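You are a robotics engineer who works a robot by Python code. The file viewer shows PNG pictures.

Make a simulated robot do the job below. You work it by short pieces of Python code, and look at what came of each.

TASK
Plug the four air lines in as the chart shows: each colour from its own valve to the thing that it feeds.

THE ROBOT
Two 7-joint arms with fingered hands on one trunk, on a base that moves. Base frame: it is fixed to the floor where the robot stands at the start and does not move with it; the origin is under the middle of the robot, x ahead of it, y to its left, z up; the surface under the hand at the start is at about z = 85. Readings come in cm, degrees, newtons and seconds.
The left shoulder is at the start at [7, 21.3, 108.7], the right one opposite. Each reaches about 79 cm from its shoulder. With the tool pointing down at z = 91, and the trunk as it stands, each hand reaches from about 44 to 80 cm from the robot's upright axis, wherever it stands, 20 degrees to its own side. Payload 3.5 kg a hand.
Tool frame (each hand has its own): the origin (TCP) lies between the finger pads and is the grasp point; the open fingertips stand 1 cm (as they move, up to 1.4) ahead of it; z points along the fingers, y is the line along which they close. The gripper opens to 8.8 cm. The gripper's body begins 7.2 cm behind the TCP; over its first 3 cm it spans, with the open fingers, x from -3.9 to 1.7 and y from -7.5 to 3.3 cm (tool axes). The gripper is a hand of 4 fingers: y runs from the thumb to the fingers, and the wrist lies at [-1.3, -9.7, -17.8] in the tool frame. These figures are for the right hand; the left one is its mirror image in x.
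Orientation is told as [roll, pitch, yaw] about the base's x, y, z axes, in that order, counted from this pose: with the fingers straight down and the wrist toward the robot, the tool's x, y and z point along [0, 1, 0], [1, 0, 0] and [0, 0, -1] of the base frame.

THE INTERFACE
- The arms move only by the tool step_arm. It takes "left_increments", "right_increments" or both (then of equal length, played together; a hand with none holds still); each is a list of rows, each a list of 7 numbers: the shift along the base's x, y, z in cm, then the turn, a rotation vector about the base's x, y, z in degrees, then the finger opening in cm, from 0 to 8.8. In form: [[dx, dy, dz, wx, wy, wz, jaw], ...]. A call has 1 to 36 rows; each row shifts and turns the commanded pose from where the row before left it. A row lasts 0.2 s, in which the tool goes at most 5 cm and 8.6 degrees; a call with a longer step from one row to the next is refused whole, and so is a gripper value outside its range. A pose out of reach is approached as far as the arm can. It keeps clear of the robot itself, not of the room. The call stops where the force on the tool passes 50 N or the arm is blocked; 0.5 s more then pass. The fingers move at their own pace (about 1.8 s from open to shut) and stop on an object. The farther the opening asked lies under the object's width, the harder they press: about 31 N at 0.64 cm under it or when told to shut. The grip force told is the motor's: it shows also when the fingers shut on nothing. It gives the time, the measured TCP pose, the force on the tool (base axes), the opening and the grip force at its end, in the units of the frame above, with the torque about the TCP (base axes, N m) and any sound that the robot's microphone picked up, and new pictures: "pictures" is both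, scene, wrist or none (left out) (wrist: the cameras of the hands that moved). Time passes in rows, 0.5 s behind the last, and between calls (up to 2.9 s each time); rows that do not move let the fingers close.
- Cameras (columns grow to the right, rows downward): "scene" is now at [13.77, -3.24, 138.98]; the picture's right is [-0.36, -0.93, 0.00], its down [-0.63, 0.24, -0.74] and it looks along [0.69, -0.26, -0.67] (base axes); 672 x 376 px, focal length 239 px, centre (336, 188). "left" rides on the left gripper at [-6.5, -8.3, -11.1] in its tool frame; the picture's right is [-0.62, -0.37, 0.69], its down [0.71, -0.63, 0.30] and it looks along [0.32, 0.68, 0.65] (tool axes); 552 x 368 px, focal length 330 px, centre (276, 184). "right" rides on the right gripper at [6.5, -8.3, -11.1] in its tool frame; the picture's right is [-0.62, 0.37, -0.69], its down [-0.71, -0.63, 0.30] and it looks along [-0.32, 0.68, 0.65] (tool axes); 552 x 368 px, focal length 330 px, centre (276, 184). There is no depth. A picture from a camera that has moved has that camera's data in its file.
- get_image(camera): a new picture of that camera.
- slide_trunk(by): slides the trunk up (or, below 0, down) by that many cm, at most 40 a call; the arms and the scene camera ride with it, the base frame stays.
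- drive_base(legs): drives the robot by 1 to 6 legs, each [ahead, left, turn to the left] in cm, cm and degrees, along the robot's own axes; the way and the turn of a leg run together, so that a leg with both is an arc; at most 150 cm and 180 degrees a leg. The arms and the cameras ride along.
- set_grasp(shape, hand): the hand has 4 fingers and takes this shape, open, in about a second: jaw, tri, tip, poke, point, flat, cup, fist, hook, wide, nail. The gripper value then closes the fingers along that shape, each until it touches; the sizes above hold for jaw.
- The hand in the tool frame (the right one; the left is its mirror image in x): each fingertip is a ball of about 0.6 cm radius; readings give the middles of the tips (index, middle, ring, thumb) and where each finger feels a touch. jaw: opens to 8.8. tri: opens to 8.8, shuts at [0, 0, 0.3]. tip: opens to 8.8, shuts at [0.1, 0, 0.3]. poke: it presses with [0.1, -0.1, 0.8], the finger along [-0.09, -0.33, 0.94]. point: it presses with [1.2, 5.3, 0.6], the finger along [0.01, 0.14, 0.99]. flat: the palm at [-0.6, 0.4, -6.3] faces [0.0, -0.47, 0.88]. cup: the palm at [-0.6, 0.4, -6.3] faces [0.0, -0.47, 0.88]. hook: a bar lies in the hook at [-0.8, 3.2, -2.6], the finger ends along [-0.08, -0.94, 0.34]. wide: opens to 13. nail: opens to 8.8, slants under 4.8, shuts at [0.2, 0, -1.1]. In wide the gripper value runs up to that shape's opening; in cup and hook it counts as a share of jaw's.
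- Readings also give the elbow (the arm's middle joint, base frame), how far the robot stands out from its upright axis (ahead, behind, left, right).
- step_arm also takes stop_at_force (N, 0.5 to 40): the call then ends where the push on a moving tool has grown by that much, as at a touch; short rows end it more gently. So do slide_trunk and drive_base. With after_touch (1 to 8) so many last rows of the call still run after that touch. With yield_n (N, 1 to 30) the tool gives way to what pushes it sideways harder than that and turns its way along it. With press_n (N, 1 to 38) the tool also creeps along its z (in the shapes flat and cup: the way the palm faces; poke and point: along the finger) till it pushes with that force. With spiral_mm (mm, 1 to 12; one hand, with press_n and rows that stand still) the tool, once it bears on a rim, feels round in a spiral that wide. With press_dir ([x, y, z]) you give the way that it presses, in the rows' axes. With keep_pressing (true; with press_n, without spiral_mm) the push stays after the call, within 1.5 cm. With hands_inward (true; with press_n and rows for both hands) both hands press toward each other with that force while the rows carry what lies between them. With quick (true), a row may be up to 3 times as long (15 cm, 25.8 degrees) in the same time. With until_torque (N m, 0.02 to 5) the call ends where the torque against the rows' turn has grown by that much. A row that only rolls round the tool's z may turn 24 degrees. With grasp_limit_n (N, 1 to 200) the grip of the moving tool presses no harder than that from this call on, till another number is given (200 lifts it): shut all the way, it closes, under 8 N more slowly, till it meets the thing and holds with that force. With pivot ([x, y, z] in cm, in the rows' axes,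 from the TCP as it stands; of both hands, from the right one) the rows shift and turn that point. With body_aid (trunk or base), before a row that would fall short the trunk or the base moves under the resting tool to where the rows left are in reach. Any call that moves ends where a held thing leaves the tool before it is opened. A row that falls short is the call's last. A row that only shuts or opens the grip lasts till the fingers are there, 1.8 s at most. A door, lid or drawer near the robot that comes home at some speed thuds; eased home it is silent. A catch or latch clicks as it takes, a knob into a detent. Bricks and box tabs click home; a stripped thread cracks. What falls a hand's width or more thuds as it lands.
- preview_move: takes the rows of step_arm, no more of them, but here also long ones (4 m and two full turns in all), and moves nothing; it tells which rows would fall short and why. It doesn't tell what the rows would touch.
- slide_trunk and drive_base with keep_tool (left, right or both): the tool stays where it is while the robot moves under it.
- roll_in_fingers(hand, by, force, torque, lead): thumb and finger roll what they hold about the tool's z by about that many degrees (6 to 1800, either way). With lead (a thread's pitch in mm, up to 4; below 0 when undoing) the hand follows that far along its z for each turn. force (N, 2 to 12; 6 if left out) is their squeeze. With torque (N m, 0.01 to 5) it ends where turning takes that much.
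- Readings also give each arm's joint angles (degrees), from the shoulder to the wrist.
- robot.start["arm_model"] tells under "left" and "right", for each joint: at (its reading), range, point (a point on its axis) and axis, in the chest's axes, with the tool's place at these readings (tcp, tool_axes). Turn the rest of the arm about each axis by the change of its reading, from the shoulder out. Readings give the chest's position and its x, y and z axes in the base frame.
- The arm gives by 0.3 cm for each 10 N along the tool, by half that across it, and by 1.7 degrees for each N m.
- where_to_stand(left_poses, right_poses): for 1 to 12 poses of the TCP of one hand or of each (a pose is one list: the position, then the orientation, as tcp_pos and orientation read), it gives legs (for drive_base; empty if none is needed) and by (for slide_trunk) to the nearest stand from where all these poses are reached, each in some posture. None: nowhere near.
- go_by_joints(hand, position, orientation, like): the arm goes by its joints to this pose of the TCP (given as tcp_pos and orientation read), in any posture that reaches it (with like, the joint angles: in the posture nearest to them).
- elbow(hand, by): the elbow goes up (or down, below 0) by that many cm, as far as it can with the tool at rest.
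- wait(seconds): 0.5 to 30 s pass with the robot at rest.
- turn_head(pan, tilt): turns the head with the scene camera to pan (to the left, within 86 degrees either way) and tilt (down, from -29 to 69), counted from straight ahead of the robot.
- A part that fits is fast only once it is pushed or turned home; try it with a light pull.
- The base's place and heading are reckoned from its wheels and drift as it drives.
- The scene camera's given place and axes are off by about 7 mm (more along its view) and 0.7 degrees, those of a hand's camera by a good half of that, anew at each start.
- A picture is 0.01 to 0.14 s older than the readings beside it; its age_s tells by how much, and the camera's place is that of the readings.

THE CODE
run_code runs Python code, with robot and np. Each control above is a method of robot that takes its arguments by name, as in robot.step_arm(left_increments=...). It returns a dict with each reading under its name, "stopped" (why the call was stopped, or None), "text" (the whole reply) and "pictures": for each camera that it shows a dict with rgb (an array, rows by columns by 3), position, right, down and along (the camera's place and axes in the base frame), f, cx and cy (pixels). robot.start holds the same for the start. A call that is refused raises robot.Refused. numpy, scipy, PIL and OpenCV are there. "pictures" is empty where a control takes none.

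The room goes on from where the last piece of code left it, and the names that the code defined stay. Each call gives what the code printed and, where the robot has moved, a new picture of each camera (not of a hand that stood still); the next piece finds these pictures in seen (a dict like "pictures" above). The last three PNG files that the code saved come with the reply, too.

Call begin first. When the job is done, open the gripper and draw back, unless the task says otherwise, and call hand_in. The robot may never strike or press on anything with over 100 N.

Request:
begin()

```text
The code runs in /workdir/runs/start0.
time: 0.0
left_tcp_pos: [55.03, 11.26, 117.73]
left_orientation: [0.0, 0.1, 0.0]
left_force: [0.6, 0.1, -0.3]
left_moment: [0.02, 0.0, 0.01]
left_width: 8.76
left_grip_force: 0.1
left_shape: jaw
left_fingertips: [[-0.49, 4.91, 0.11], [0.97, 5.04, 0.33], [2.28, 5.04, 0.0], [0.02, -4.94, 0.09]]
left_joint angles: [154.9, 10.7, 47.8, 77.0, 59.9, -34.4, -24.7]
left_elbow: [21.18, 24.85, 134.36]
right_tcp_pos: [46.17, -34.02, 112.85]
right_orientation: [0.0, 0.2, -0.1]
right_force: [-0.4, 0.1, -0.2]
right_moment: [0.02, 0.0, 0.03]
right_width: 8.75
right_grip_force: 0.0
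right_shape: jaw
right_fingertips: [[0.52, 4.94, 0.18], [-0.89, 5.03, 0.34], [-2.31, 5.02, -0.02], [-0.03, -4.98, 0.13]]
right_joint angles: [160.5, -14.5, -59.2, 104.0, -61.4, -26.2, 2.6]
right_elbow: [18.3, -16.18, 135.57]
trunk travel left (down, up): [-65.0, 19.0]
robot x, y, heading: [-0.16, -0.09, -0.3]
stands out: [61.5, 26.5, 32.2, 39.3]
chest position: [0.26, -0.02, 108.62]
chest axes: [[1.0, 0.0, -0.0027], [0.0, 1.0, 0.0004], [0.0027, -0.0004, 1.0]]
head pan, tilt: [-20.8, 41.8]
at 0 s; pictures: scene, right, left
```

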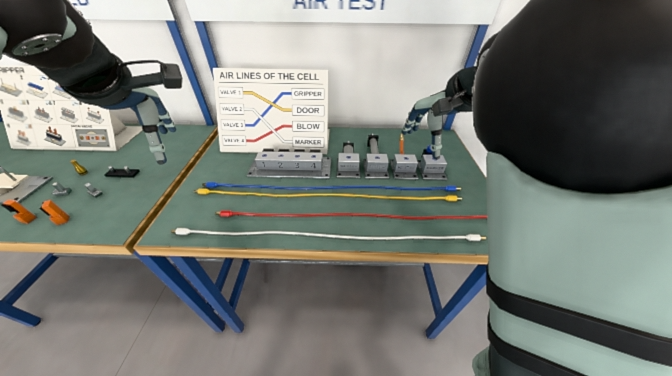

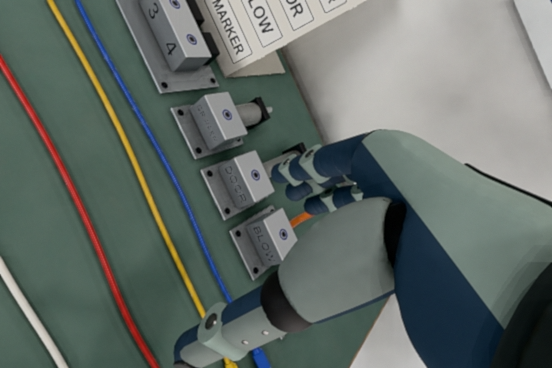

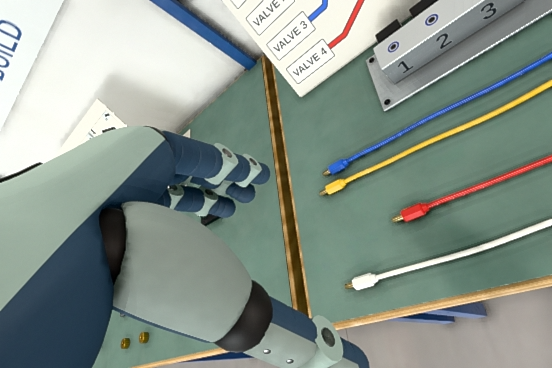

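```python
from PIL import Image
import cv2, json
st=robot.start
print(st.keys())
for k,v in st['pictures'].items():
    print(k,{a:b for a,b in v.items() if a!='rgb'})
print(st['arm_model'])
def up(p,name,box=None,s=3):
    im=Image.fromarray(np.asarray(p['rgb']).astype(np.uint8))
    if box: im=im.crop(box)
    im=im.resize((int(im.width*s),int(im.height*s)),Image.LANCZOS); im.save(name)
up(st['pictures']['scene'],'a.png',(160,50,500,260),4)
up(st['pictures']['right'],'b.png',None,2)
up(st['pictures']['left'],'c.png',None,2)
```

```text
dict_keys(['stopped', 'text', 'time', 'left_tcp_pos', 'left_orientation', 'left_force', 'left_moment', 'left_width', 'left_grip_force', 'left_shape', 'left_fingertips', 'left_joint angles', 'left_elbow', 'right_tcp_pos', 'right_orientation', 'right_force', 'right_moment', 'right_width', 'right_grip_force', 'right_shape', 'right_fingertips', 'right_joint angles', 'right_elbow', 'trunk travel left (down, up)', 'robot x, y, heading', 'stands out', 'chest position', 'chest axes', 'head pan, tilt', 'pictures', 'arm_model'])
scene {'position': array([ 13.77,  -3.24, 138.98]), 'right': array([-3.558e-01, -9.346e-01,  6.000e-04]), 'down': array([-0.6252,  0.2375, -0.7435]), 'along': array([ 0.6947, -0.2649, -0.6688]), 'f': 239.2, 'cx': 336.0, 'cy': 188.0, 'age_s': 0.037}
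right {'position': array([ 37.78, -27.41, 124.22]), 'right': array([ 0.37  , -0.6203,  0.6916]), 'down': array([-0.6309, -0.7142, -0.303 ]), 'along': array([ 0.682 , -0.3242, -0.6555]), 'f': 330.2, 'cx': 276.0, 'cy': 184.0, 'age_s': 0.02}
left {'position': array([ 46.83,   4.7 , 128.68]), 'right': array([-0.3679, -0.6196, -0.6933]), 'down': array([-0.6303,  0.7144, -0.304 ]), 'along': array([ 0.6836,  0.3251, -0.6534]), 'f': 330.2, 'cx': 276.0, 'cy': 184.0, 'age_s': 0.03}
{'left': {'at': [154.85, 10.73, 47.8, 77.01, 59.91, -34.41, -24.73], 'range': [[-66.0, 170.0], [-23.0, 147.0], [-147.0, 147.0], [2.0, 144.0], [-84.0, 84.0], [-115.0, 115.0], [-172.0, 172.0]], 'point': [[6.71, 14.58, 0.03], [6.71, 21.33, 0.03], [10.38, 22.98, 7.91], [20.89, 24.73, 25.84], [38.1, 10.94, 29.47], [44.66, 12.65, 26.96], [47.99, 12.65, 22.59]], 'axis': [[0.0, -1.0, 0.0004], [-0.9063, 0.0002, 0.4225], [-0.4151, -0.1866, -0.8904], [0.6185, 0.6598, -0.4266], [0.2546, 0.3454, 0.9033], [0.333, -0.9082, 0.2535], [-0.6052, 0.0002, 0.796]], 'slides': [False, False, False, False, False, False, False], 'tcp': [54.42, 11.38, 9.22], 'tool_axes': [[0.0, 1.0, -0.0003], [1.0, 0.0, 0.0043], [0.0043, -0.0003, -1.0]]}, 'right': {'at': [160.46, -14.5, -59.19, 104.01, -61.43, -26.24, 2.64], 'range': [[-66.0, 170.0], [-23.0, 147.0], [-147.0, 147.0], [2.0, 144.0], [-84.0, 84.0], [-115.0, 115.0], [-172.0, 172.0]], 'point': [[6.71, -14.5, 0.04], [6.71, -21.25, 0.04], [9.55, -19.03, 8.13], [17.79, -16.26, 27.09], [29.28, -35.36, 25.49], [35.75, -35.21, 22.25], [39.07, -35.21, 17.87]], 'axis': [[0.0, -1.0, 0.0004], [0.9433, -0.0001, -0.3318], [0.3213, 0.2507, 0.9132], [0.7677, 0.4957, -0.4062], [-0.446, -0.042, -0.8941], [0.037, -0.9989, 0.0284], [0.605, -0.0002, -0.7963]], 'slides': [False, False, False, False, False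, False, False], 'tcp': [45.5, -33.96, 4.51], 'tool_axes': [[-0.0003, 1.0, -0.0006], [1.0, 0.0003, 0.0039], [0.0039, -0.0006, -1.0]]}}
at 0 s; pictures: a.png, b.png, c.png
```

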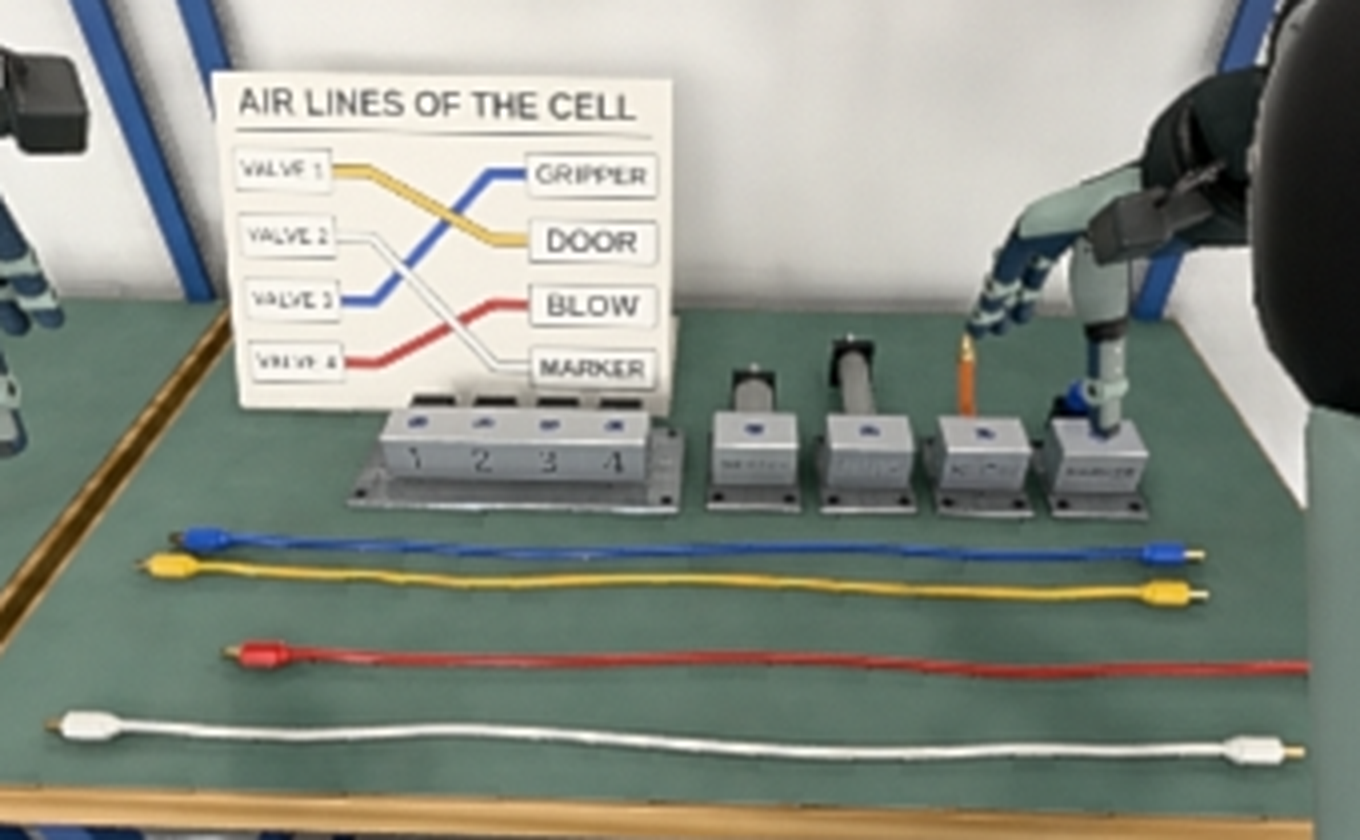

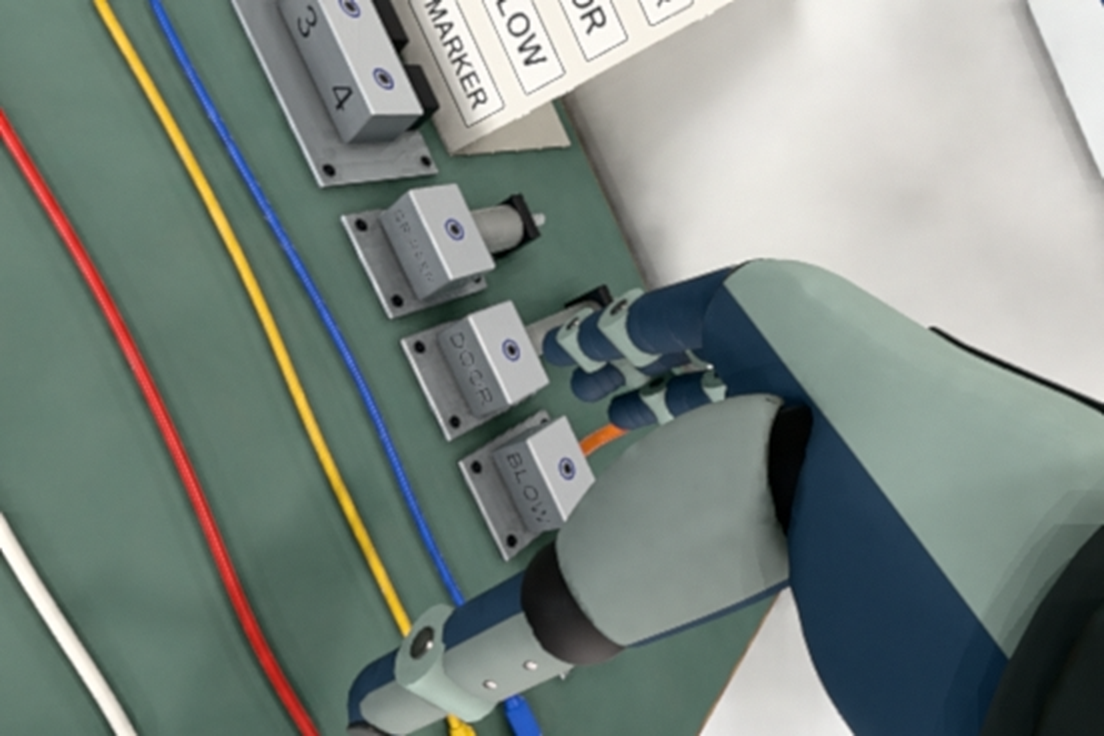

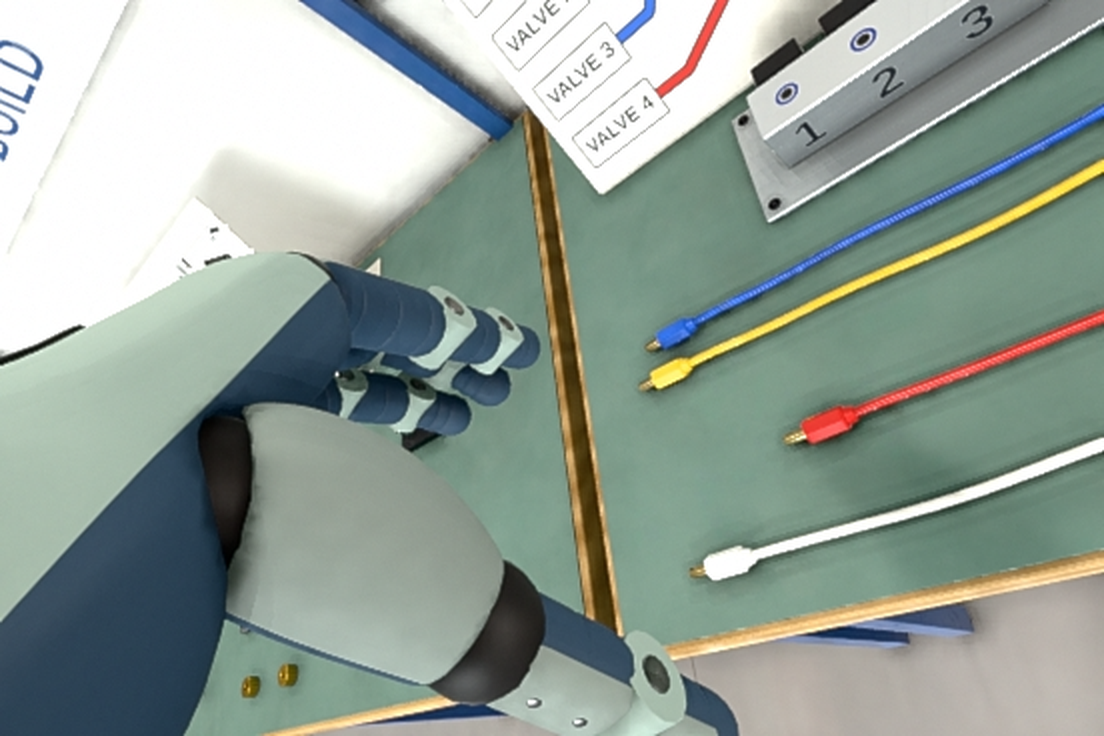

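```python
from scipy.spatial.transform import Rotation as Rot
np.set_printoptions(precision=2,suppress=True,linewidth=150)
def ray(p,u,v):
    d=np.array(p['along'])+np.array(p['right'])*(u-p['cx'])/p['f']+np.array(p['down'])*(v-p['cy'])/p['f']
    return np.array(p['position'],float),d/np.linalg.norm(d)
def onz(p,u,v,z):
    o,d=ray(p,u,v); return o+d*(z-o[2])/d[2]
def proj(p,X):
    d=np.array(X,float)-np.array(p['position']); a=d@p['along']
    return np.array([p['cx']+p['f']*(d@p['right'])/a,p['cy']+p['f']*(d@p['down'])/a])
def tri(obs):
    A=np.zeros((3,3));b=np.zeros(3)
    for p,u,v in obs:
        o,d=ray(p,u,v);M=np.eye(3)-np.outer(d,d);A+=M;b+=M@o
    X=np.linalg.solve(A,b)
    return X,[np.round(proj(p,X)-[u,v],1) for p,u,v in obs]
P0=st['pictures'];S=P0['scene'];L=P0['left'];R=P0['right']
def s(u,v): return (S,160+u/4,50+v/4)
print('v1',tri([s(418,422),(L,787/2,93/2)]))
print('v2',tri([s(484,423),(L,862/2,39/2)]))
print('v4',tri([s(615,426),(R,383/2,78/2)]))
print('grip',tri([s(755,429),(R,454/2,229/2)]))
print('door',tri([s(869,431),(R,511/2,349/2)]))
print('blow',tri([s(986,433),(R,567/2,468/2)]))
print('blueL',tri([s(205,540),(L,676/2,333/2)]))
print('yelL',tri([s(172,566),(L,671/2,373/2)]))
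print('redL',tri([s(262,655),(L,828/2,424/2)]))
print('whL',tri([s(88,726),(L,728/2,563/2)]))
for n,(u,v) in dict(blueR=(1165,554),yelR=(1166,594),whR=(1255,750),edgeL=(0,790),edgeR=(1300,812),backL=(230,305),backR=(1175,320),chartBL=(240,407),chartBR=(672,415)).items():
    print(n,onz(*s(u,v),85.5))
```

```text
v1 (array([84.12, -4.38, 93.61]), [array([-0.7,  0.9]), array([ 0.3, -2.9])])
v2 (array([82.7 , -9.53, 93.09]), [array([-0.7,  1. ]), array([ 0.3, -3.5])])
v4 (array([ 78.74, -20.31,  92.16]), [array([1. , 2.4]), array([ 3.7, -5. ])])
grip (array([ 73.26, -30.91,  92.89]), [array([1.3, 2.2]), array([ 3.1, -5.3])])
door (array([ 68.1 , -38.72,  94.31]), [array([1.6, 1.7]), array([ 2.1, -5.4])])
blow (array([ 61.66, -44.75,  97.22]), [array([1.5, 0.7]), array([ 0.2, -4.2])])
blueL (array([79.24, 13.1 , 90.32]), [array([-0.5,  0.2]), array([ 0.6, -0.8])])
yelL (array([76.88, 15.32, 90.4 ]), [array([-0.4,  0.1]), array([ 0.5, -0.6])])
redL (array([66.21,  9.68, 89.33]), [array([-0.6,  0.2]), array([ 0.9, -1.1])])
whL (array([63.75, 20.3 , 89.37]), [array([-0.5,  0.1]), array([ 0.6, -0.5])])
blueR [ 55.43 -60.28  85.5 ]
yelR [ 51.56 -57.07  85.5 ]
whR [ 37.21 -52.27  85.5 ]
edgeL [63.92 26.93 85.5 ]
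edgeR [ 32.4  -51.32  85.5 ]
backL [129.48  12.09  85.5 ]
backR [ 87.29 -88.96  85.5 ]
chartBL [106.23  11.4   85.5 ]
chartBR [ 89.48 -28.69  85.5 ]
at 0 s; pictures: none, as the robot has not moved
```

```python
R0=np.array([[0,1,0],[1,0,0],[0,0,-1]],float).T
def ori2R(o): return Rot.from_euler('xyz',o,degrees=True).as_matrix()@R0
def R2ori(Rm): return Rot.from_matrix(Rm@R0.T).as_euler('xyz',degrees=True)
last={'r':st}
def upd(r):
    last['r']=r
    return r
def pose(h):
    r=last['r']; return np.array(r[h+'_tcp_pos'],float),ori2R(r[h+'_orientation'])
r=upd(robot.drive_base(legs=[[0,0,-21.5]]))
print(r['text'])
r=upd(robot.turn_head(pan=0,tilt=42))
r=upd(robot.set_grasp(shape='tip',hand='right'))
print(r['right_fingertips'],r['right_width'])
r=upd(robot.set_grasp(shape='tri',hand='left'))
print(r['left_fingertips'],r['left_width'])
r=upd(robot.step_arm(left_increments=[[0,0,0,0,0,0,1.5]],right_increments=[[0,0,0,0,0,0,1.5]]))
print(r['text'])
```

```text
time: 1.4
left_tcp_pos: [55.29, -10.28, 117.62]
left_orientation: [0.3, 0.1, -22.1]
left_force: [0.5, 0.5, -0.3]
left_moment: [0.0, -0.04, -0.05]
left_width: 8.76
left_grip_force: 0.0
left_shape: jaw
left_fingertips: [[-0.49, 4.91, 0.11], [0.97, 5.04, 0.33], [2.28, 5.04, 0.0], [0.02, -4.94, 0.09]]
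left_joint angles: [154.8, 10.6, 47.7, 76.8, 59.9, -34.5, -24.8]
left_elbow: [28.93, 14.73, 134.34]
right_tcp_pos: [29.92, -48.99, 112.92]
right_orientation: [0.2, 0.1, -21.9]
right_force: [0.2, -0.5, -0.4]
right_moment: [0.02, -0.02, -0.01]
right_width: 8.75
right_grip_force: 0.1
right_shape: jaw
right_fingertips: [[0.52, 4.94, 0.18], [-0.89, 5.03, 0.34], [-2.31, 5.02, -0.02], [-0.03, -4.98, 0.13]]
right_joint angles: [160.5, -14.4, -59.2, 103.9, -61.5, -26.3, 2.7]
right_elbow: [10.82, -22.2, 135.74]
trunk travel left (down, up): [-65.0, 19.0]
robot x, y, heading: [0.22, -0.18, -22.4]
stands out: [61.4, 26.5, 31.9, 39.5]
chest position: [0.26, -0.34, 108.76]
chest axes: [[0.9274, -0.374, -0.0025], [0.374, 0.9274, 0.0017], [0.0017, -0.0025, 1.0]]
head pan, tilt: [-20.9, 41.8]
[[0.0, 4.78, 0.22], [-0.79, -0.28, -3.81], [-2.05, -0.61, -4.27], [-0.03, -4.98, 0.13]] 8.6
[[-0.68, 4.95, 0.15], [0.72, 5.1, 0.27], [2.18, -0.59, -4.27], [0.02, -4.94, 0.09]] 8.62
time: 7.2
left_tcp_pos: [55.05, -10.08, 117.59]
left_orientation: [0.0, 0.1, -22.1]
left_force: [-0.1, -0.3, -0.8]
left_mean force: [-0.03, -0.03, 0.07]
left_moment: [0.01, 0.04, 0.02]
left_width: 1.38
left_grip_force: 0.0
left_shape: tri
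left_fingertips: [[-0.67, 1.26, 0.38], [0.75, 1.28, 0.37], [2.06, -0.58, -4.6], [-0.04, -1.4, 0.32]]
left_joint angles: [155.1, 10.9, 47.9, 77.4, 60.0, -34.4, -24.7]
left_elbow: [28.98, 15.08, 134.46]
right_tcp_pos: [29.92, -48.76, 113.05]
right_orientation: [-0.1, 0.0, -22.1]
right_force: [-0.3, 0.4, -0.1]
right_mean force: [-0.1, -0.01, -0.16]
right_moment: [0.0, -0.01, -0.04]
right_width: 1.54
right_grip_force: 0.1
right_shape: tip
right_fingertips: [[0.01, 1.34, 0.33], [-0.7, -0.34, -3.9], [-2.04, -0.63, -4.66], [0.01, -1.47, 0.23]]
right_joint angles: [160.6, -14.6, -59.2, 104.1, -61.5, -26.4, 2.7]
right_elbow: [10.8, -21.73, 135.35]
left joints allow a turn about the tool's z of: [80.0, -40.0]
right joints allow a turn about the tool's z of: [10.0, -70.0]
trunk travel left (down, up): [-65.0, 19.0]
robot x, y, heading: [0.22, -0.18, -22.4]
stands out: [59.5, 26.5, 32.3, 39.2]
chest position: [0.32, -0.12, 108.68]
chest axes: [[0.9272, -0.3747, -0.0025], [0.3747, 0.9272, 0.0002], [0.0023, -0.0012, 1.0]]
head pan, tilt: [-0.1, 42.0]
at 7 s; pictures: scene, right, left
```

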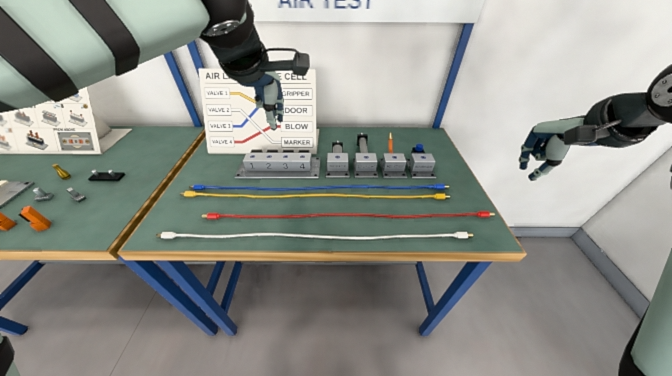

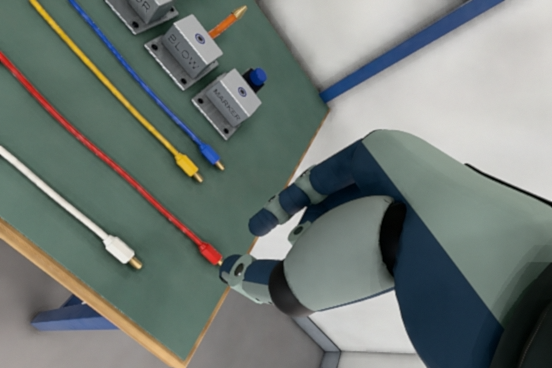

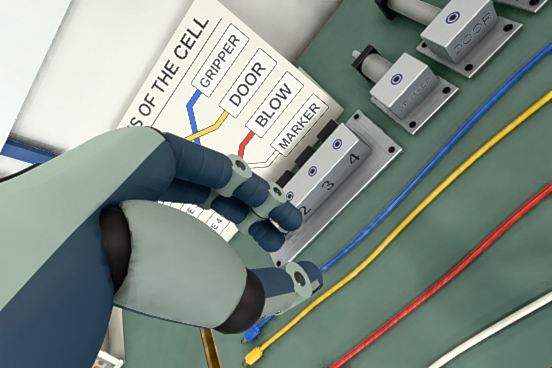

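```python
P1=dict(seen)
up(P1['scene'],'a.png',(140,110,540,270),4)
up(P1['right'],'b.png',(0,0,330,330),4)
up(P1['left'],'c.png',(220,0,552,368),3)
for k,v in P1.items(): print(k,{a:b for a,b in v.items() if a!='rgb'})
```

```text
scene {'position': array([ 13.26,  -5.41, 138.96]), 'right': array([-0.38, -0.93, -0.  ]), 'down': array([-0.62,  0.25, -0.74]), 'along': array([ 0.69, -0.28, -0.67]), 'f': 239.2, 'cx': 336.0, 'cy': 188.0, 'age_s': 0.043}
right {'position': array([ 24.83, -39.47, 124.17]), 'right': array([ 0.11, -0.71,  0.69]), 'down': array([-0.85, -0.43, -0.3 ]), 'along': array([ 0.51, -0.56, -0.66]), 'f': 330.2, 'cx': 276.0, 'cy': 184.0, 'age_s': 0.026}
left {'position': array([ 44.92, -12.88, 128.72]), 'right': array([-0.58, -0.44, -0.69]), 'down': array([-0.32,  0.9 , -0.3 ]), 'along': array([ 0.75,  0.04, -0.66]), 'f': 330.2, 'cx': 276.0, 'cy': 184.0, 'age_s': 0.037}
at 7 s; pictures: a.png, b.png, c.png
```

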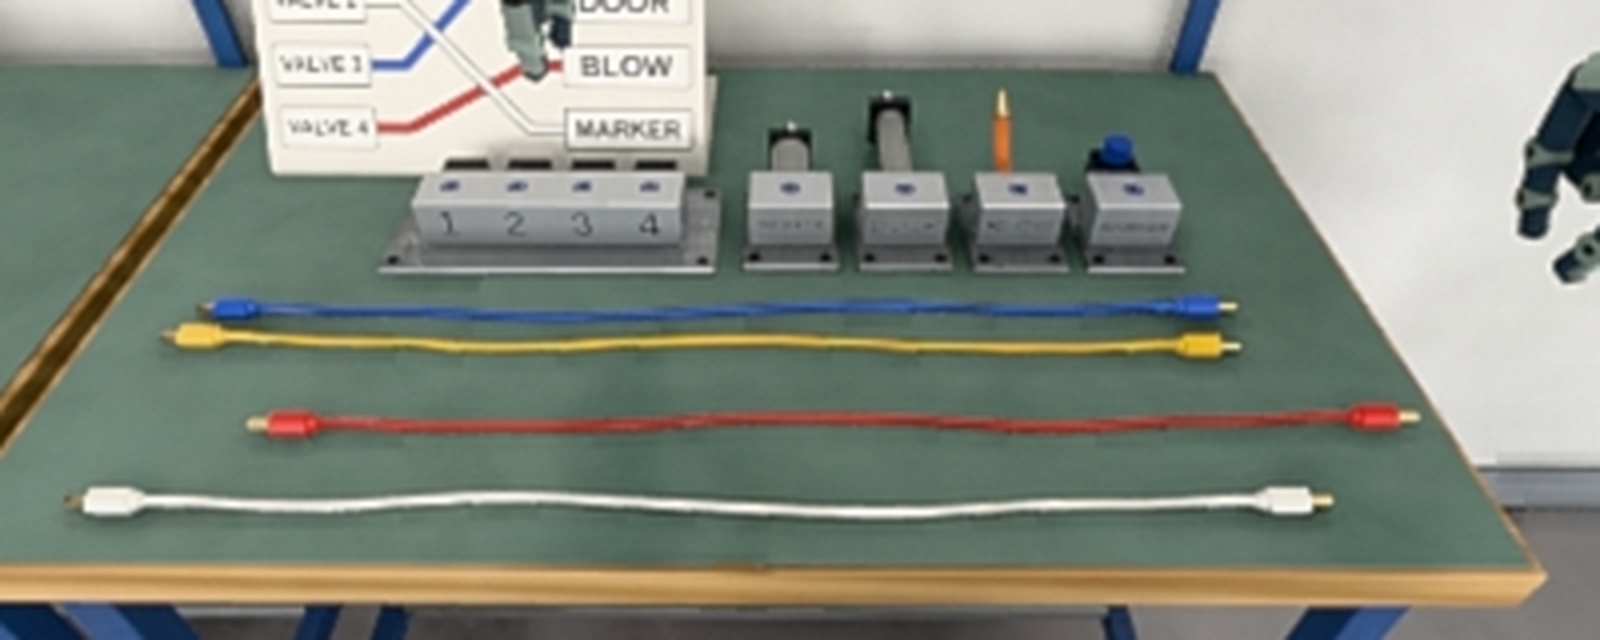

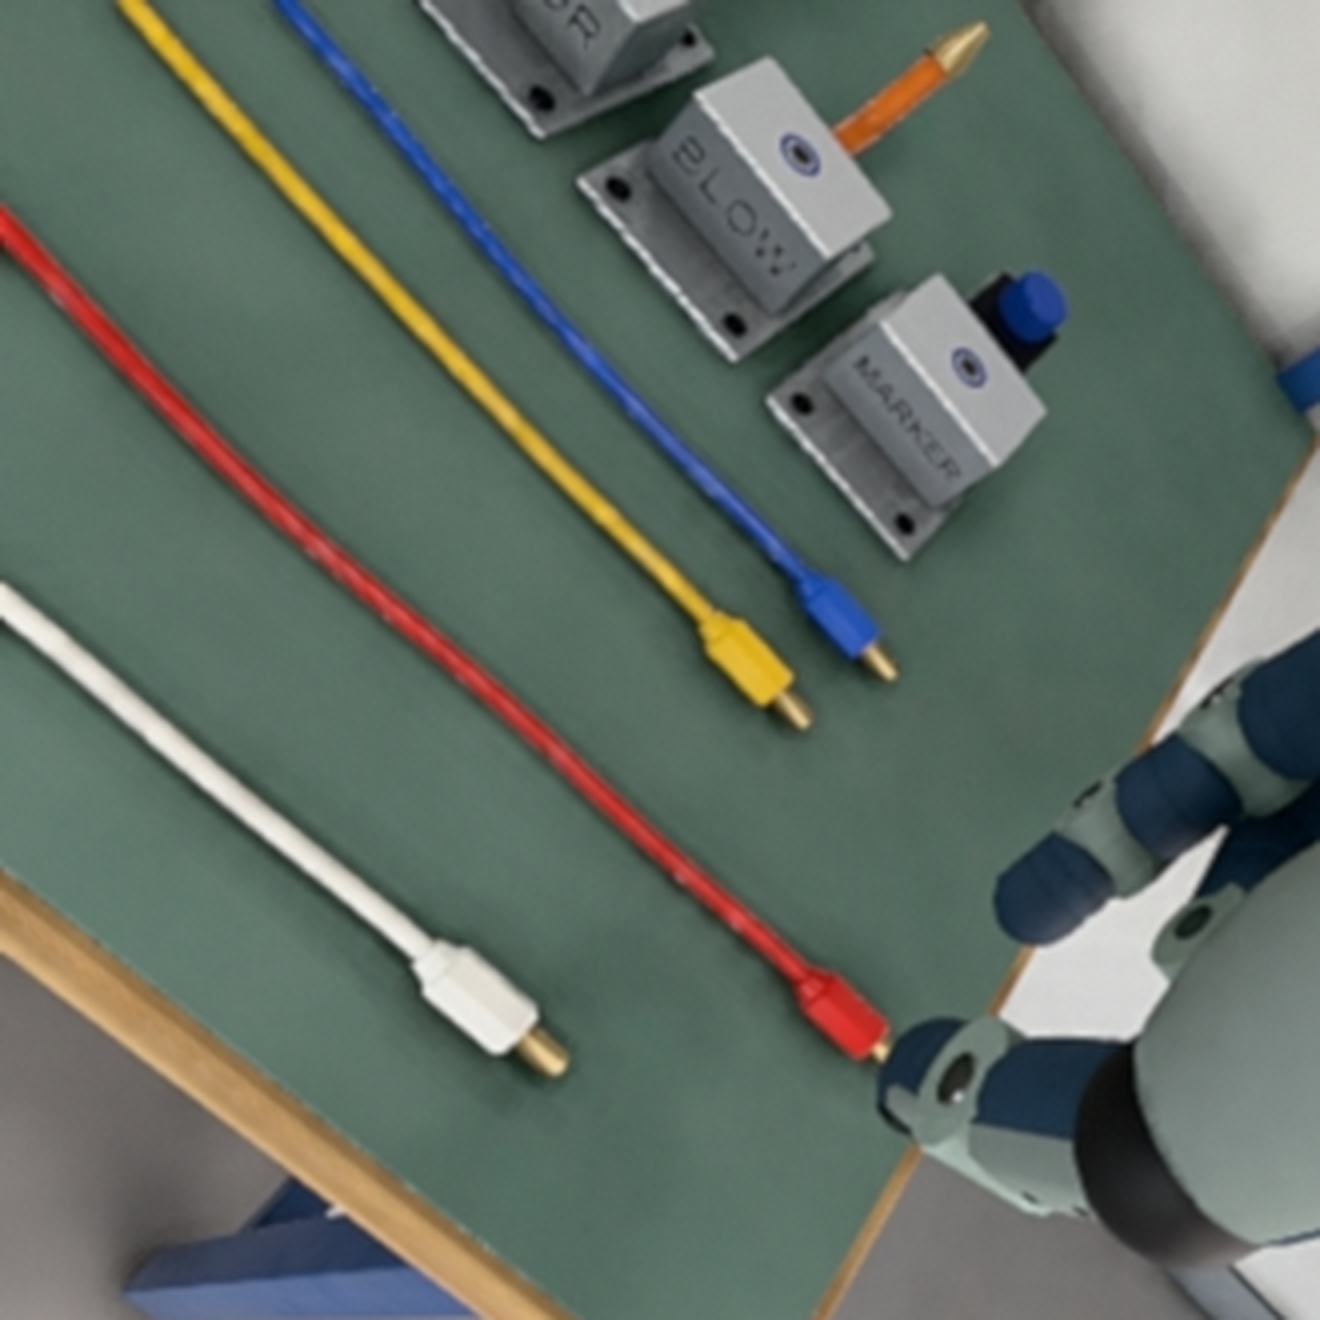

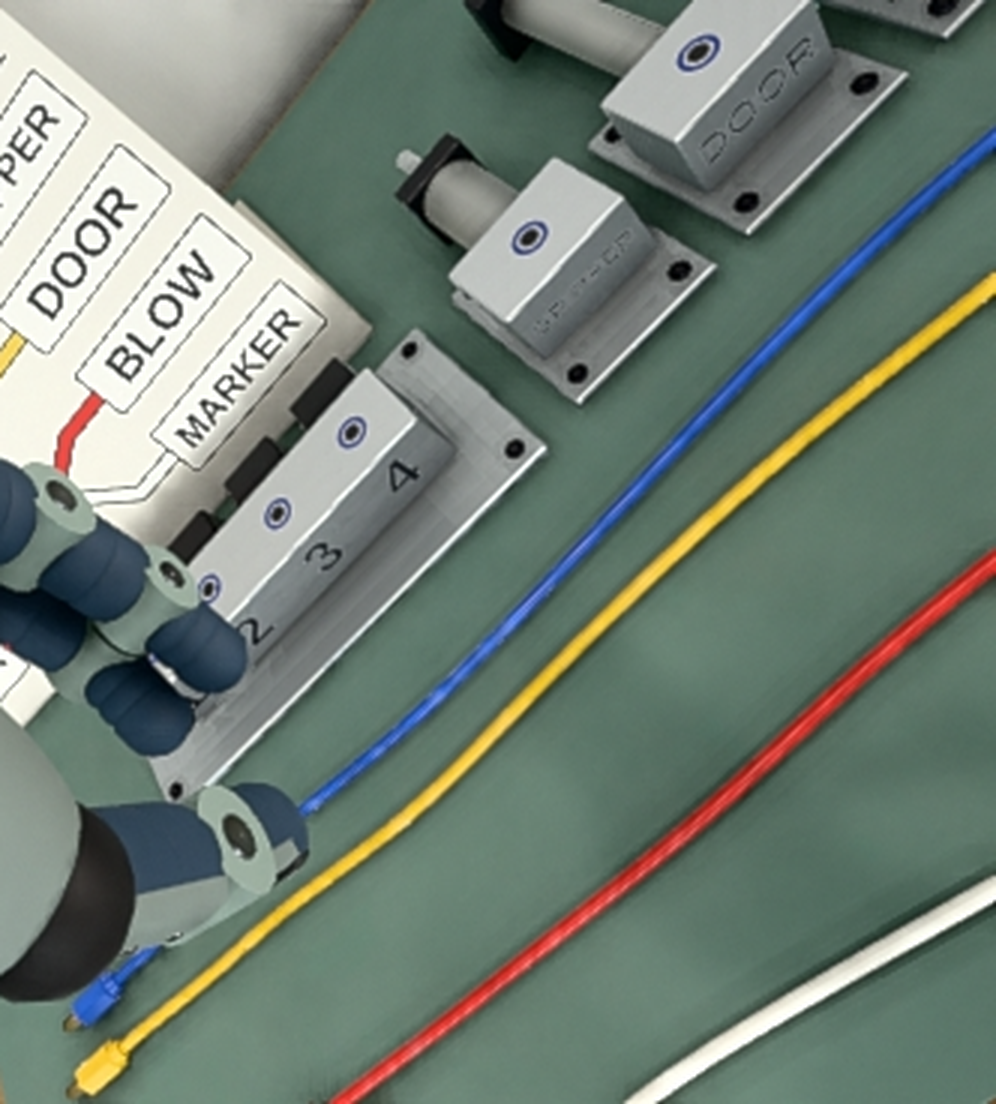

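```python
S1=P1['scene'];L1=P1['left'];R1=P1['right']
def s1(u,v): return (S1,140+u/4,110+v/4)
def r1(u,v): return (R1,u/4,v/4)
def l1(u,v): return (L1,220+u/3,v/3)
TH=-22.1
RW=Rot.from_euler('z',TH,degrees=True).as_matrix()
def toW(X): return RW.T@np.array(X,float)
def frW(X): return RW@np.array(X,float)
def T(n,obs):
    X,e=tri(obs); print(n,toW(X),[list(a) for a in e]); return X
T('v2',[(L,862/2,39/2),l1(209,587)])
T('v4',[(R,383/2,78/2),l1(352,432)])
T('grip',[(R,454/2,229/2),l1(529,238)])
T('door',[(R,511/2,349/2),l1(698,52)])
T('blow',[(R,567/2,468/2),r1(800,154)])
T('blow',[s1(1018,189),r1(800,154)])
T('marker',[s1(1133,189),r1(968,367)])
T('blueL',[(L,676/2,333/2),l1(95,1000)])
T('yelL',[(L,671/2,373/2),l1(98,1068)])
T('blueR',[s1(1197,306),r1(840,617)])
T('yelR',[s1(1203,346),r1(752,662)])
T('redR',[s1(1376,416),r1(845,1017)])
T('whR',[s1(1287,500),r1(480,1000)])
T('screw',[(R,328/2,170/2),l1(514,449)])
T('screw',[(R,361/2,225/2),l1(577,373)])
T('screw',[(R,397/2,301/2),l1(679,271)])
for n,(u,v) in dict(v1=(450,186),v2=(516,186),v3=(583,187),v4=(650,187),g=(790,188),d=(904,189),b=(1018,189),m=(1133,189)).items(): print(n,toW(onz(*s1(u,v),91)))
for n,(u,v) in dict(bL=(232,308),yL=(197,335),rL=(289,424),wL=(110,501),bR=(1197,306),yR=(1203,346),rR=(1376,416),wR=(1287,500),e1=(0,565),e2=(1545,570),e3=(1213,72),c1=(275,173),c2=(708,175)).items(): print(n,toW(onz(*s1(u,v),86)))
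```

```text
v2 [81.28 22.5  91.42] [[np.float64(0.8), np.float64(0.7)], [np.float64(-0.8), np.float64(-0.5)]]
v4 [81.83 11.36 90.18] [[np.float64(1.2), np.float64(-0.3)], [np.float64(0.7), np.float64(0.9)]]
grip [81.46 -0.95 90.41] [[np.float64(1.7), np.float64(-0.4)], [np.float64(1.0), np.float64(1.4)]]
door [ 80.94 -10.8   90.85] [[np.float64(2.1), np.float64(-0.6)], [np.float64(1.3), np.float64(2.0)]]
blow [ 80.56 -20.51  90.8 ] [[np.float64(1.0), np.float64(-0.2)], [np.float64(-0.9), np.float64(0.4)]]
blow [ 82.05 -20.28  90.88] [[np.float64(0.3), np.float64(2.5)], [np.float64(3.6), np.float64(-4.5)]]
marker [ 81.72 -30.1   91.05] [[np.float64(0.4), np.float64(2.7)], [np.float64(3.6), np.float64(-4.5)]]
blueL [69.92 43.24 87.94] [[np.float64(0.6), np.float64(0.6)], [np.float64(-0.7), np.float64(-0.5)]]
yelL [66.73 44.44 88.08] [[np.float64(0.5), np.float64(0.5)], [np.float64(-0.6), np.float64(-0.4)]]
blueR [ 70.75 -33.35  87.55] [[np.float64(1.2), np.float64(2.5)], [np.float64(2.5), np.float64(-5.3)]]
yelR [ 65.9  -32.09  88.03] [[np.float64(1.2), np.float64(2.1)], [np.float64(2.0), np.float64(-4.9)]]
redR [ 57.87 -41.19  89.36] [[np.float64(2.3), np.float64(1.7)], [np.float64(0.3), np.float64(-5.7)]]
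whR [ 51.42 -32.74  88.6 ] [[np.float64(2.0), np.float64(1.8)], [np.float64(0.8), np.float64(-5.9)]]
screw [76.8   6.69 86.  ] [[np.float64(1.4), np.float64(-0.3)], [np.float64(0.8), np.float64(1.0)]]
screw [77.12  2.14 86.21] [[np.float64(1.4), np.float64(-0.3)], [np.float64(0.8), np.float64(1.1)]]
screw [76.93 -3.99 86.32] [[np.float64(1.5), np.float64(-0.4)], [np.float64(1.0), np.float64(1.3)]]
v1 [83.84 29.23 91.  ]
v2 [83.84 23.45 91.  ]
v3 [83.68 17.56 91.  ]
v4 [83.68 11.71 91.  ]
g [83.53 -0.53 91.  ]
d [ 83.38 -10.46  91.  ]
b [ 83.37 -20.4   91.  ]
m [ 83.37 -30.42  91.  ]
bL [73.42 45.78 86.  ]
yL [70.17 47.21 86.  ]
rL [60.72 36.18 86.  ]
wL [53.83 45.66 86.  ]
bR [ 73.66 -34.33  86.  ]
yR [ 68.89 -33.28  86.  ]
rR [ 61.49 -43.62  86.  ]
wR [ 53.91 -34.11  86.  ]
e1 [48.82 50.07 86.  ]
e2 [ 48.46 -48.39  86.  ]
e3 [113.81 -49.01  86.  ]
c1 [93.32 50.08 86.  ]
c2 [92.97  7.45 86.  ]
at 7 s; pictures: none, as the robot has not moved
```

```python
from scipy.optimize import least_squares
AM=st['arm_model']
def rodr(a,t):
    K=np.array([[0,-a[2],a[1]],[a[2],0,-a[0]],[-a[1],a[0],0]]);return np.eye(3)+np.sin(t)*K+(1-np.cos(t))*K@K
AMn={h:dict(at=np.array(AM[h]['at']),rng=np.array(AM[h]['range']),pt=np.array(AM[h]['point']),ax=np.array(AM[h]['axis'])/np.linalg.norm(AM[h]['axis'],axis=1)[:,None],tcp=np.array(AM[h]['tcp']),Rt=np.array(AM[h]['tool_axes']).T) for h in AM}
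def fk(h,q,full=False):
    m=AMn[h];Rm=np.eye(3);t=np.zeros(3);pts=[];axs=[]
    for i in range(7):
        pts.append(Rm@m['pt'][i]+t);axs.append(Rm@m['ax'][i])
        Ri=rodr(m['ax'][i],np.radians(q[i]-m['at'][i]))
        t=t+Rm@(m['pt'][i]-Ri@m['pt'][i]);Rm=Rm@Ri
    p=Rm@m['tcp']+t;Rt=Rm@m['Rt']
    return (p,Rt,np.array(pts),np.array(axs)) if full else (p,Rt)
def ik(h,p,Rt,q0,it=150,cen=0.05):
    m=AMn[h];q=np.array(q0,float);lo,hi=m['rng'].T;mid=(lo+hi)/2
    for k in range(it):
        pc,Rc,pts,axs=fk(h,q,True)
        e=np.r_[(p-pc)/30,Rot.from_matrix(Rt@Rc.T).as_rotvec()]
        J=np.vstack([(np.cross(axs,pc-pts)/30).T,axs.T])
        Ji=J.T@np.linalg.inv(J@J.T+1e-3*np.eye(6))
        g=np.zeros(7)
        if k<it-25:
            g=(np.exp(-(q-lo)/12)-np.exp(-(hi-q)/12))*cen*4
        dq=Ji@e+(np.eye(7)-Ji@J)@g
        n=np.abs(dq).max()
        if n>0.3: dq*=0.3/n
        q=np.clip(q+np.degrees(dq),lo,hi)
    pc,Rc,pts,axs=fk(h,q,True)
    err=np.linalg.norm(p-pc)+np.degrees(np.linalg.norm(Rot.from_matrix(Rt@Rc.T).as_rotvec()))*0.3
    return q,err,min((q-lo).min(),(hi-q).min()),pts
def Rx(a): return Rot.from_euler('x',a,degrees=True).as_matrix()
def Ry(a): return Rot.from_euler('y',a,degrees=True).as_matrix()
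def Rz(a): return Rot.from_euler('z',a,degrees=True).as_matrix()
rng=np.random.default_rng(0)
def bestik(h,p,Rt,n=4):
    out=[]
    for i in range(n):
        q0=AMn[h]['at'] if i==0 else rng.uniform(*AMn[h]['rng'].T)
        q,e,mg,pts=ik(h,p,Rt,q0,it=70)
        if e<0.3: out.append((round(mg),np.round(q),np.round(pts[3])))
    out.sort(key=lambda a:-a[0]); return out
import time;t0=time.time()
# left hand, option B: pick roll +a (fingers point left), insert roll a-90
for cz in (108.6,126):
  for bx in (12,22):
    print('chest z',cz,'base x',bx)
    for nm,p,Rm in [('pick blue',[72,45,86],Rx(30)@R0),('pick white',[53,45,86],Rx(30)@R0),('pick red',[60,35,86],Rx(30)@R0),('ins v4',[82,11,93],Rx(-60)@R0),('ins v4 y30',[82,11,93],Rz(30)@Rx(-60)@R0),('ins v1 y30',[82,28,93],Rz(30)@Rx(-60)@R0)]:
        o=bestik('left',np.array(p)-[bx,10,cz],Rm)
        print('  ',nm,o[:1])
print(time.time()-t0)
```

```text
chest z 108.6 base x 12
   pick blue [(41, array([124.,  23.,  23.,  91.,  43.,  16., -38.]), array([31., 32., 13.]))]
   pick white [(6, array([142.,  29.,  13., 138.,  52.,  37., -13.]), array([25., 35., 19.]))]
   pick red [(21, array([133.,   8.,  27., 123.,  56.,  21.,  -1.]), array([30., 24., 18.]))]
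   ins v4 [(45, array([ 94.,  22.,  65.,  58.,   2., -16.,  -9.]), array([35., 30.,  1.]))]
   ins v4 y30 [(43, array([102.,  20.,  59.,  79.,  14.,  28.,  16.]), array([35., 29.,  5.]))]
   ins v1 y30 [(61, array([104.,  43.,  54.,  83.,   3.,  13.,   2.]), array([30., 40.,  4.]))]
chest z 108.6 base x 22
   pick blue [(27, array([134.,  30.,  20., 117.,  49.,  28., -27.]), array([27., 35., 16.]))]
   pick white []
   pick red []
   ins v4 [(50, array([101.,  37.,  61.,  94.,   1.,   4., -10.]), array([32., 37.,  3.]))]
   ins v4 y30 [(37, array([109.,  27.,  56., 107.,  19.,  45.,  24.]), array([33., 33.,  7.]))]
   ins v1 y30 [(34, array([ 69.,  63., 106., 110.,  22.,  29., -18.]), array([22., 46., -5.]))]
chest z 126 base x 12
   pick blue [(43, array([ 95.,  20.,  25.,  73.,  33.,  26., -39.]), array([35., 30.,  0.]))]
   pick white [(27, array([102.,  29.,  19., 117.,  46.,  58., -15.]), array([33., 35.,  3.]))]
   pick red [(28, array([100.,   5.,  24., 103.,  55.,  38.,   1.]), array([36., 23.,  2.]))]
   ins v4 [(9, array([ 66.,   1.,  81.,  11.,  -0., -35., -31.]), array([ 33.,  19., -13.]))]
   ins v4 y30 [(35, array([78., 12., 53., 57., -8., 26.,  6.]), array([35., 25., -8.]))]
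   ins v1 y30 [(55, array([ 78.,  32.,  51.,  60., -18.,  11.,  -2.]), array([32., 35., -7.]))]
chest z 126 base x 22
   pick blue [(44, array([101.,  27.,  22., 100.,  37.,  44., -30.]), array([33., 34.,  3.]))]
   pick white [(11, array([ 88.,  61.,  33., 133.,  35.,  82., -50.]), array([22., 46., -3.]))]
   pick red [(20, array([  62.,   49.,   56.,  123.,  -45.,   95., -132.]), array([ 25.,  42., -11.]))]
   ins v4 [(52, array([ 58.,  32.,  95.,  74.,   6.,  -2., -44.]), array([ 29.,  34., -14.]))]
   ins v4 y30 [(53, array([ 52.,  30.,  92.,  88., -15.,  40., -42.]), array([ 28.,  33., -17.]))]
   ins v1 y30 [(53, array([ 82.,  45.,  44.,  91., -28.,  26., -14.]), array([28., 41., -5.]))]
8.192237854003906
at 7 s; pictures: none, as the robot has not moved
```

```python
r=upd(robot.slide_trunk(by=11))
r=upd(robot.drive_base(legs=[[14,5,0]]))
print(r['stopped'],r['robot x, y, heading'],toW(r['chest position']))
r=upd(robot.set_grasp(shape='tri',hand='right'))
def poseW(h,r=None):
    r=r or last['r']; return toW(r[h+'_tcp_pos']),RW.T@ori2R(r[h+'_orientation'])
jaw={'left':3.0,'right':3.0}
def rows_between(p0,Ra,p1,Rb,j,step=3.0,rstep=6.0,n=None):
    rv=Rot.from_matrix(Rb@Ra.T).as_rotvec(degrees=True);d=np.array(p1,float)-p0
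    if n is None: n=max(1,int(np.ceil(max(np.linalg.norm(d)/step,np.linalg.norm(rv)/rstep))))
    return [[*map(float,frW(d/n)),*map(float,frW(rv/n)),float(j)] for _ in range(n)]
def path_rows(h,wps,j=None,step=3.0,rstep=6.0):
    p,Rm=poseW(h);rows=[]
    j=jaw[h] if j is None else j
    for w in wps:
        p1=p if w[0] is None else np.array(w[0],float);R1_=Rm if w[1] is None else w[1]
        rows+=rows_between(p,Rm,p1,R1_,j,step,rstep);p,Rm=p1,R1_
    return rows
def brief(h,r=None):
    r=r or last['r'];p,Rm=poseW(h,r)
    print(h,'p',p,'ori',R2ori(Rm),'F',toW(r[h+'_force']),'M',toW(r[h+'_moment']),'w',r[h+'_width'],'g',r[h+'_grip_force'],'q',np.round(r[h+'_joint angles']),'stop',r['stopped'])
KNOWN=set(st.keys())
def extra(r):
    for ln in r['text'].split('\n'):
        k=ln.split(':')[0]
        if k not in KNOWN and 'allow a turn' not in k: print('   >',ln)
def go(h,wps,j=None,step=3.0,rstep=6.0,quiet=False,**kw):
    if j is not None: jaw[h]=j
    rows=path_rows(h,wps,None,step,rstep)
    for i in range(0,len(rows),36):
        r=upd(robot.step_arm(**{h+'_increments':rows[i:i+36]},**kw))
        if r['stopped']: break
    if not quiet or r['stopped']: brief(h); extra(r)
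    return r
def prev(h,wps):
    rows=path_rows(h,wps,None,10,20)
    print(robot.preview_move(**{h+'_increments':rows})['text'])
brief('left');brief('right')
prev('left',[([66,28,104],R0)])
prev('right',[([62,-25,110],R0)])
```

```text
None [14.9, -0.55, -22.1] [ 14.73   5.12 119.55]
left p [ 68.92  16.5  128.55] ori [0.  0.1 0.1] F [0.93 0.38 0.8 ] M [-0.01 -0.03  0.01] w 1.38 g 0.1 q [155.  11.  48.  77.  60. -34. -25.] stop None
right p [ 60.17 -28.63 123.77] ori [-0.   0.2  0.1] F [ 0.13 -0.59  0.6 ] M [-0.01 -0.    0.  ] w 8.52 g 0.0 q [161. -15. -59. 104. -62. -26.   3.] stop None
every row is in reach
left fingertips at the last pose, as now bent (base frame): [[72.8, 0.0, 103.6], [73.3, 1.3, 103.7], [72.0, 3.3, 108.6], [70.5, 1.7, 103.7]]
every row is in reach
right fingertips at the last pose, as now bent (base frame): [[52.7, -47.9, 109.9], [52.0, -49.1, 109.8], [46.6, -48.4, 114.9], [43.5, -44.8, 110.0]]
at 12 s; pictures: scene, right, left
```

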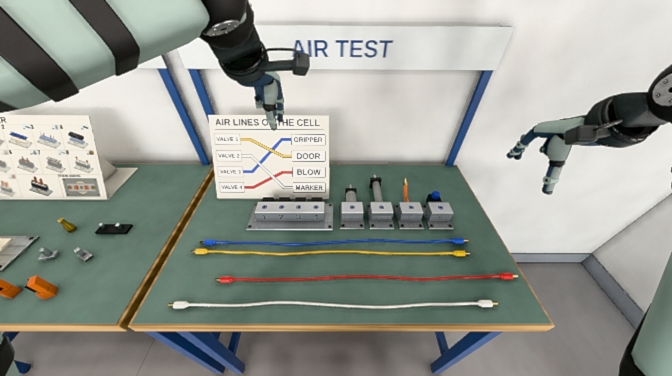

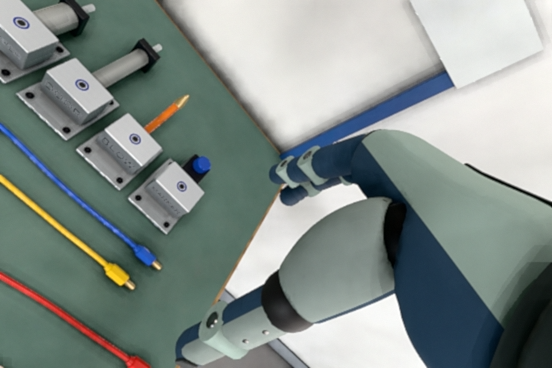

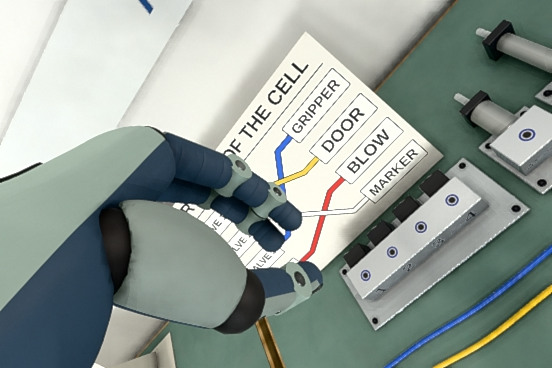

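```python
def snap(cam):
    r=robot.get_image(camera=cam)
    p=r['pictures'][cam] if 'pictures' in r else r
    return dict(p)
views=[]
def keep(cam,p=None):
    p=p or snap(cam); p=dict(p);p['cam']=cam
    if cam!='scene': p['tcp']=pose(cam)
    views.append(p); return p
def sheet(ps,name,cols=2,s=1):
    ims=[Image.fromarray(np.asarray(p['rgb'] if isinstance(p,dict) else p).astype(np.uint8)) for p in ps]
    w=max(i.width for i in ims);h=max(i.height for i in ims)
    out=Image.new('RGB',(w*cols,h*((len(ims)+cols-1)//cols)))
    for k,i in enumerate(ims): out.paste(i,((k%cols)*w,(k//cols)*h))
    out.resize((int(out.width*s),int(out.height*s)),Image.LANCZOS).save(name)
keep('left');keep('right');keep('scene')
go('right',[([62,-30,122],R0)],j=1.5,quiet=True)
LP=[([70,30,106],R0),([74,20,102],Rz(-10)@R0),([72,2,104],R0),([70,14,106],Rx(20)@R0),([74,34,104],Rx(-30)@R0),([76,28,103],Rz(30)@Rx(-60)@R0)]
lv=[]
for w in LP:
    r=go('left',[w],j=1.5)
    if r['stopped']: break
    lv.append(keep('left'))
sheet(lv,'a.png',2,1.3)
```

```text
left p [ 69.98  30.11 105.9 ] ori [0.  0.1 0.1] F [ 0.06 -0.41  0.5 ] M [0.01 0.01 0.04] w 1.38 g 0.0 q [141.  38.  36. 106.  43.   1. -28.] stop None
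left p [ 74.11  19.87 102.17] ori [  0.3   0.3 -10. ] F [0.07 0.89 0.1 ] M [0.01 0.   0.02] w 1.38 g 0.0 q [128.  23.  40.  94.  36.  -0. -29.] stop None
left p [ 71.94   2.04 103.7 ] ori [0. 0. 0.] F [ 0.69  0.17 -0.1 ] M [-0.02  0.02  0.  ] w 1.38 g 0.0 q [125.  -6.  52.  80.  53.  -4.  -1.] stop None
left p [ 69.96  14.11 106.28] ori [19.9 -0.2 -0.1] F [0.31 0.56 0.2 ] M [-0.01 -0.04 -0.02] w 1.38 g 0.1 q [135.  -2.  46.  94.  61.  -4.  -9.] stop None
left p [ 73.86  33.99 103.87] ori [-30.1  -0.3  -0.1] F [-0.15 -0.17 -0.4 ] M [-0.01 -0.    0.02] w 1.38 g 0.0 q [127.  55.  39.  88.  21. -19. -35.] stop None
left p [ 76.25  28.17 103.23] ori [-60.1   0.4  30.2] F [-0.69  0.37  0.3 ] M [ 0.01 -0.01  0.03] w 1.38 g 0.0 q [110.  62.  50. 104.   2.  18.  -7.] stop None
at 26 s; pictures: scene, right, left, a.png
```

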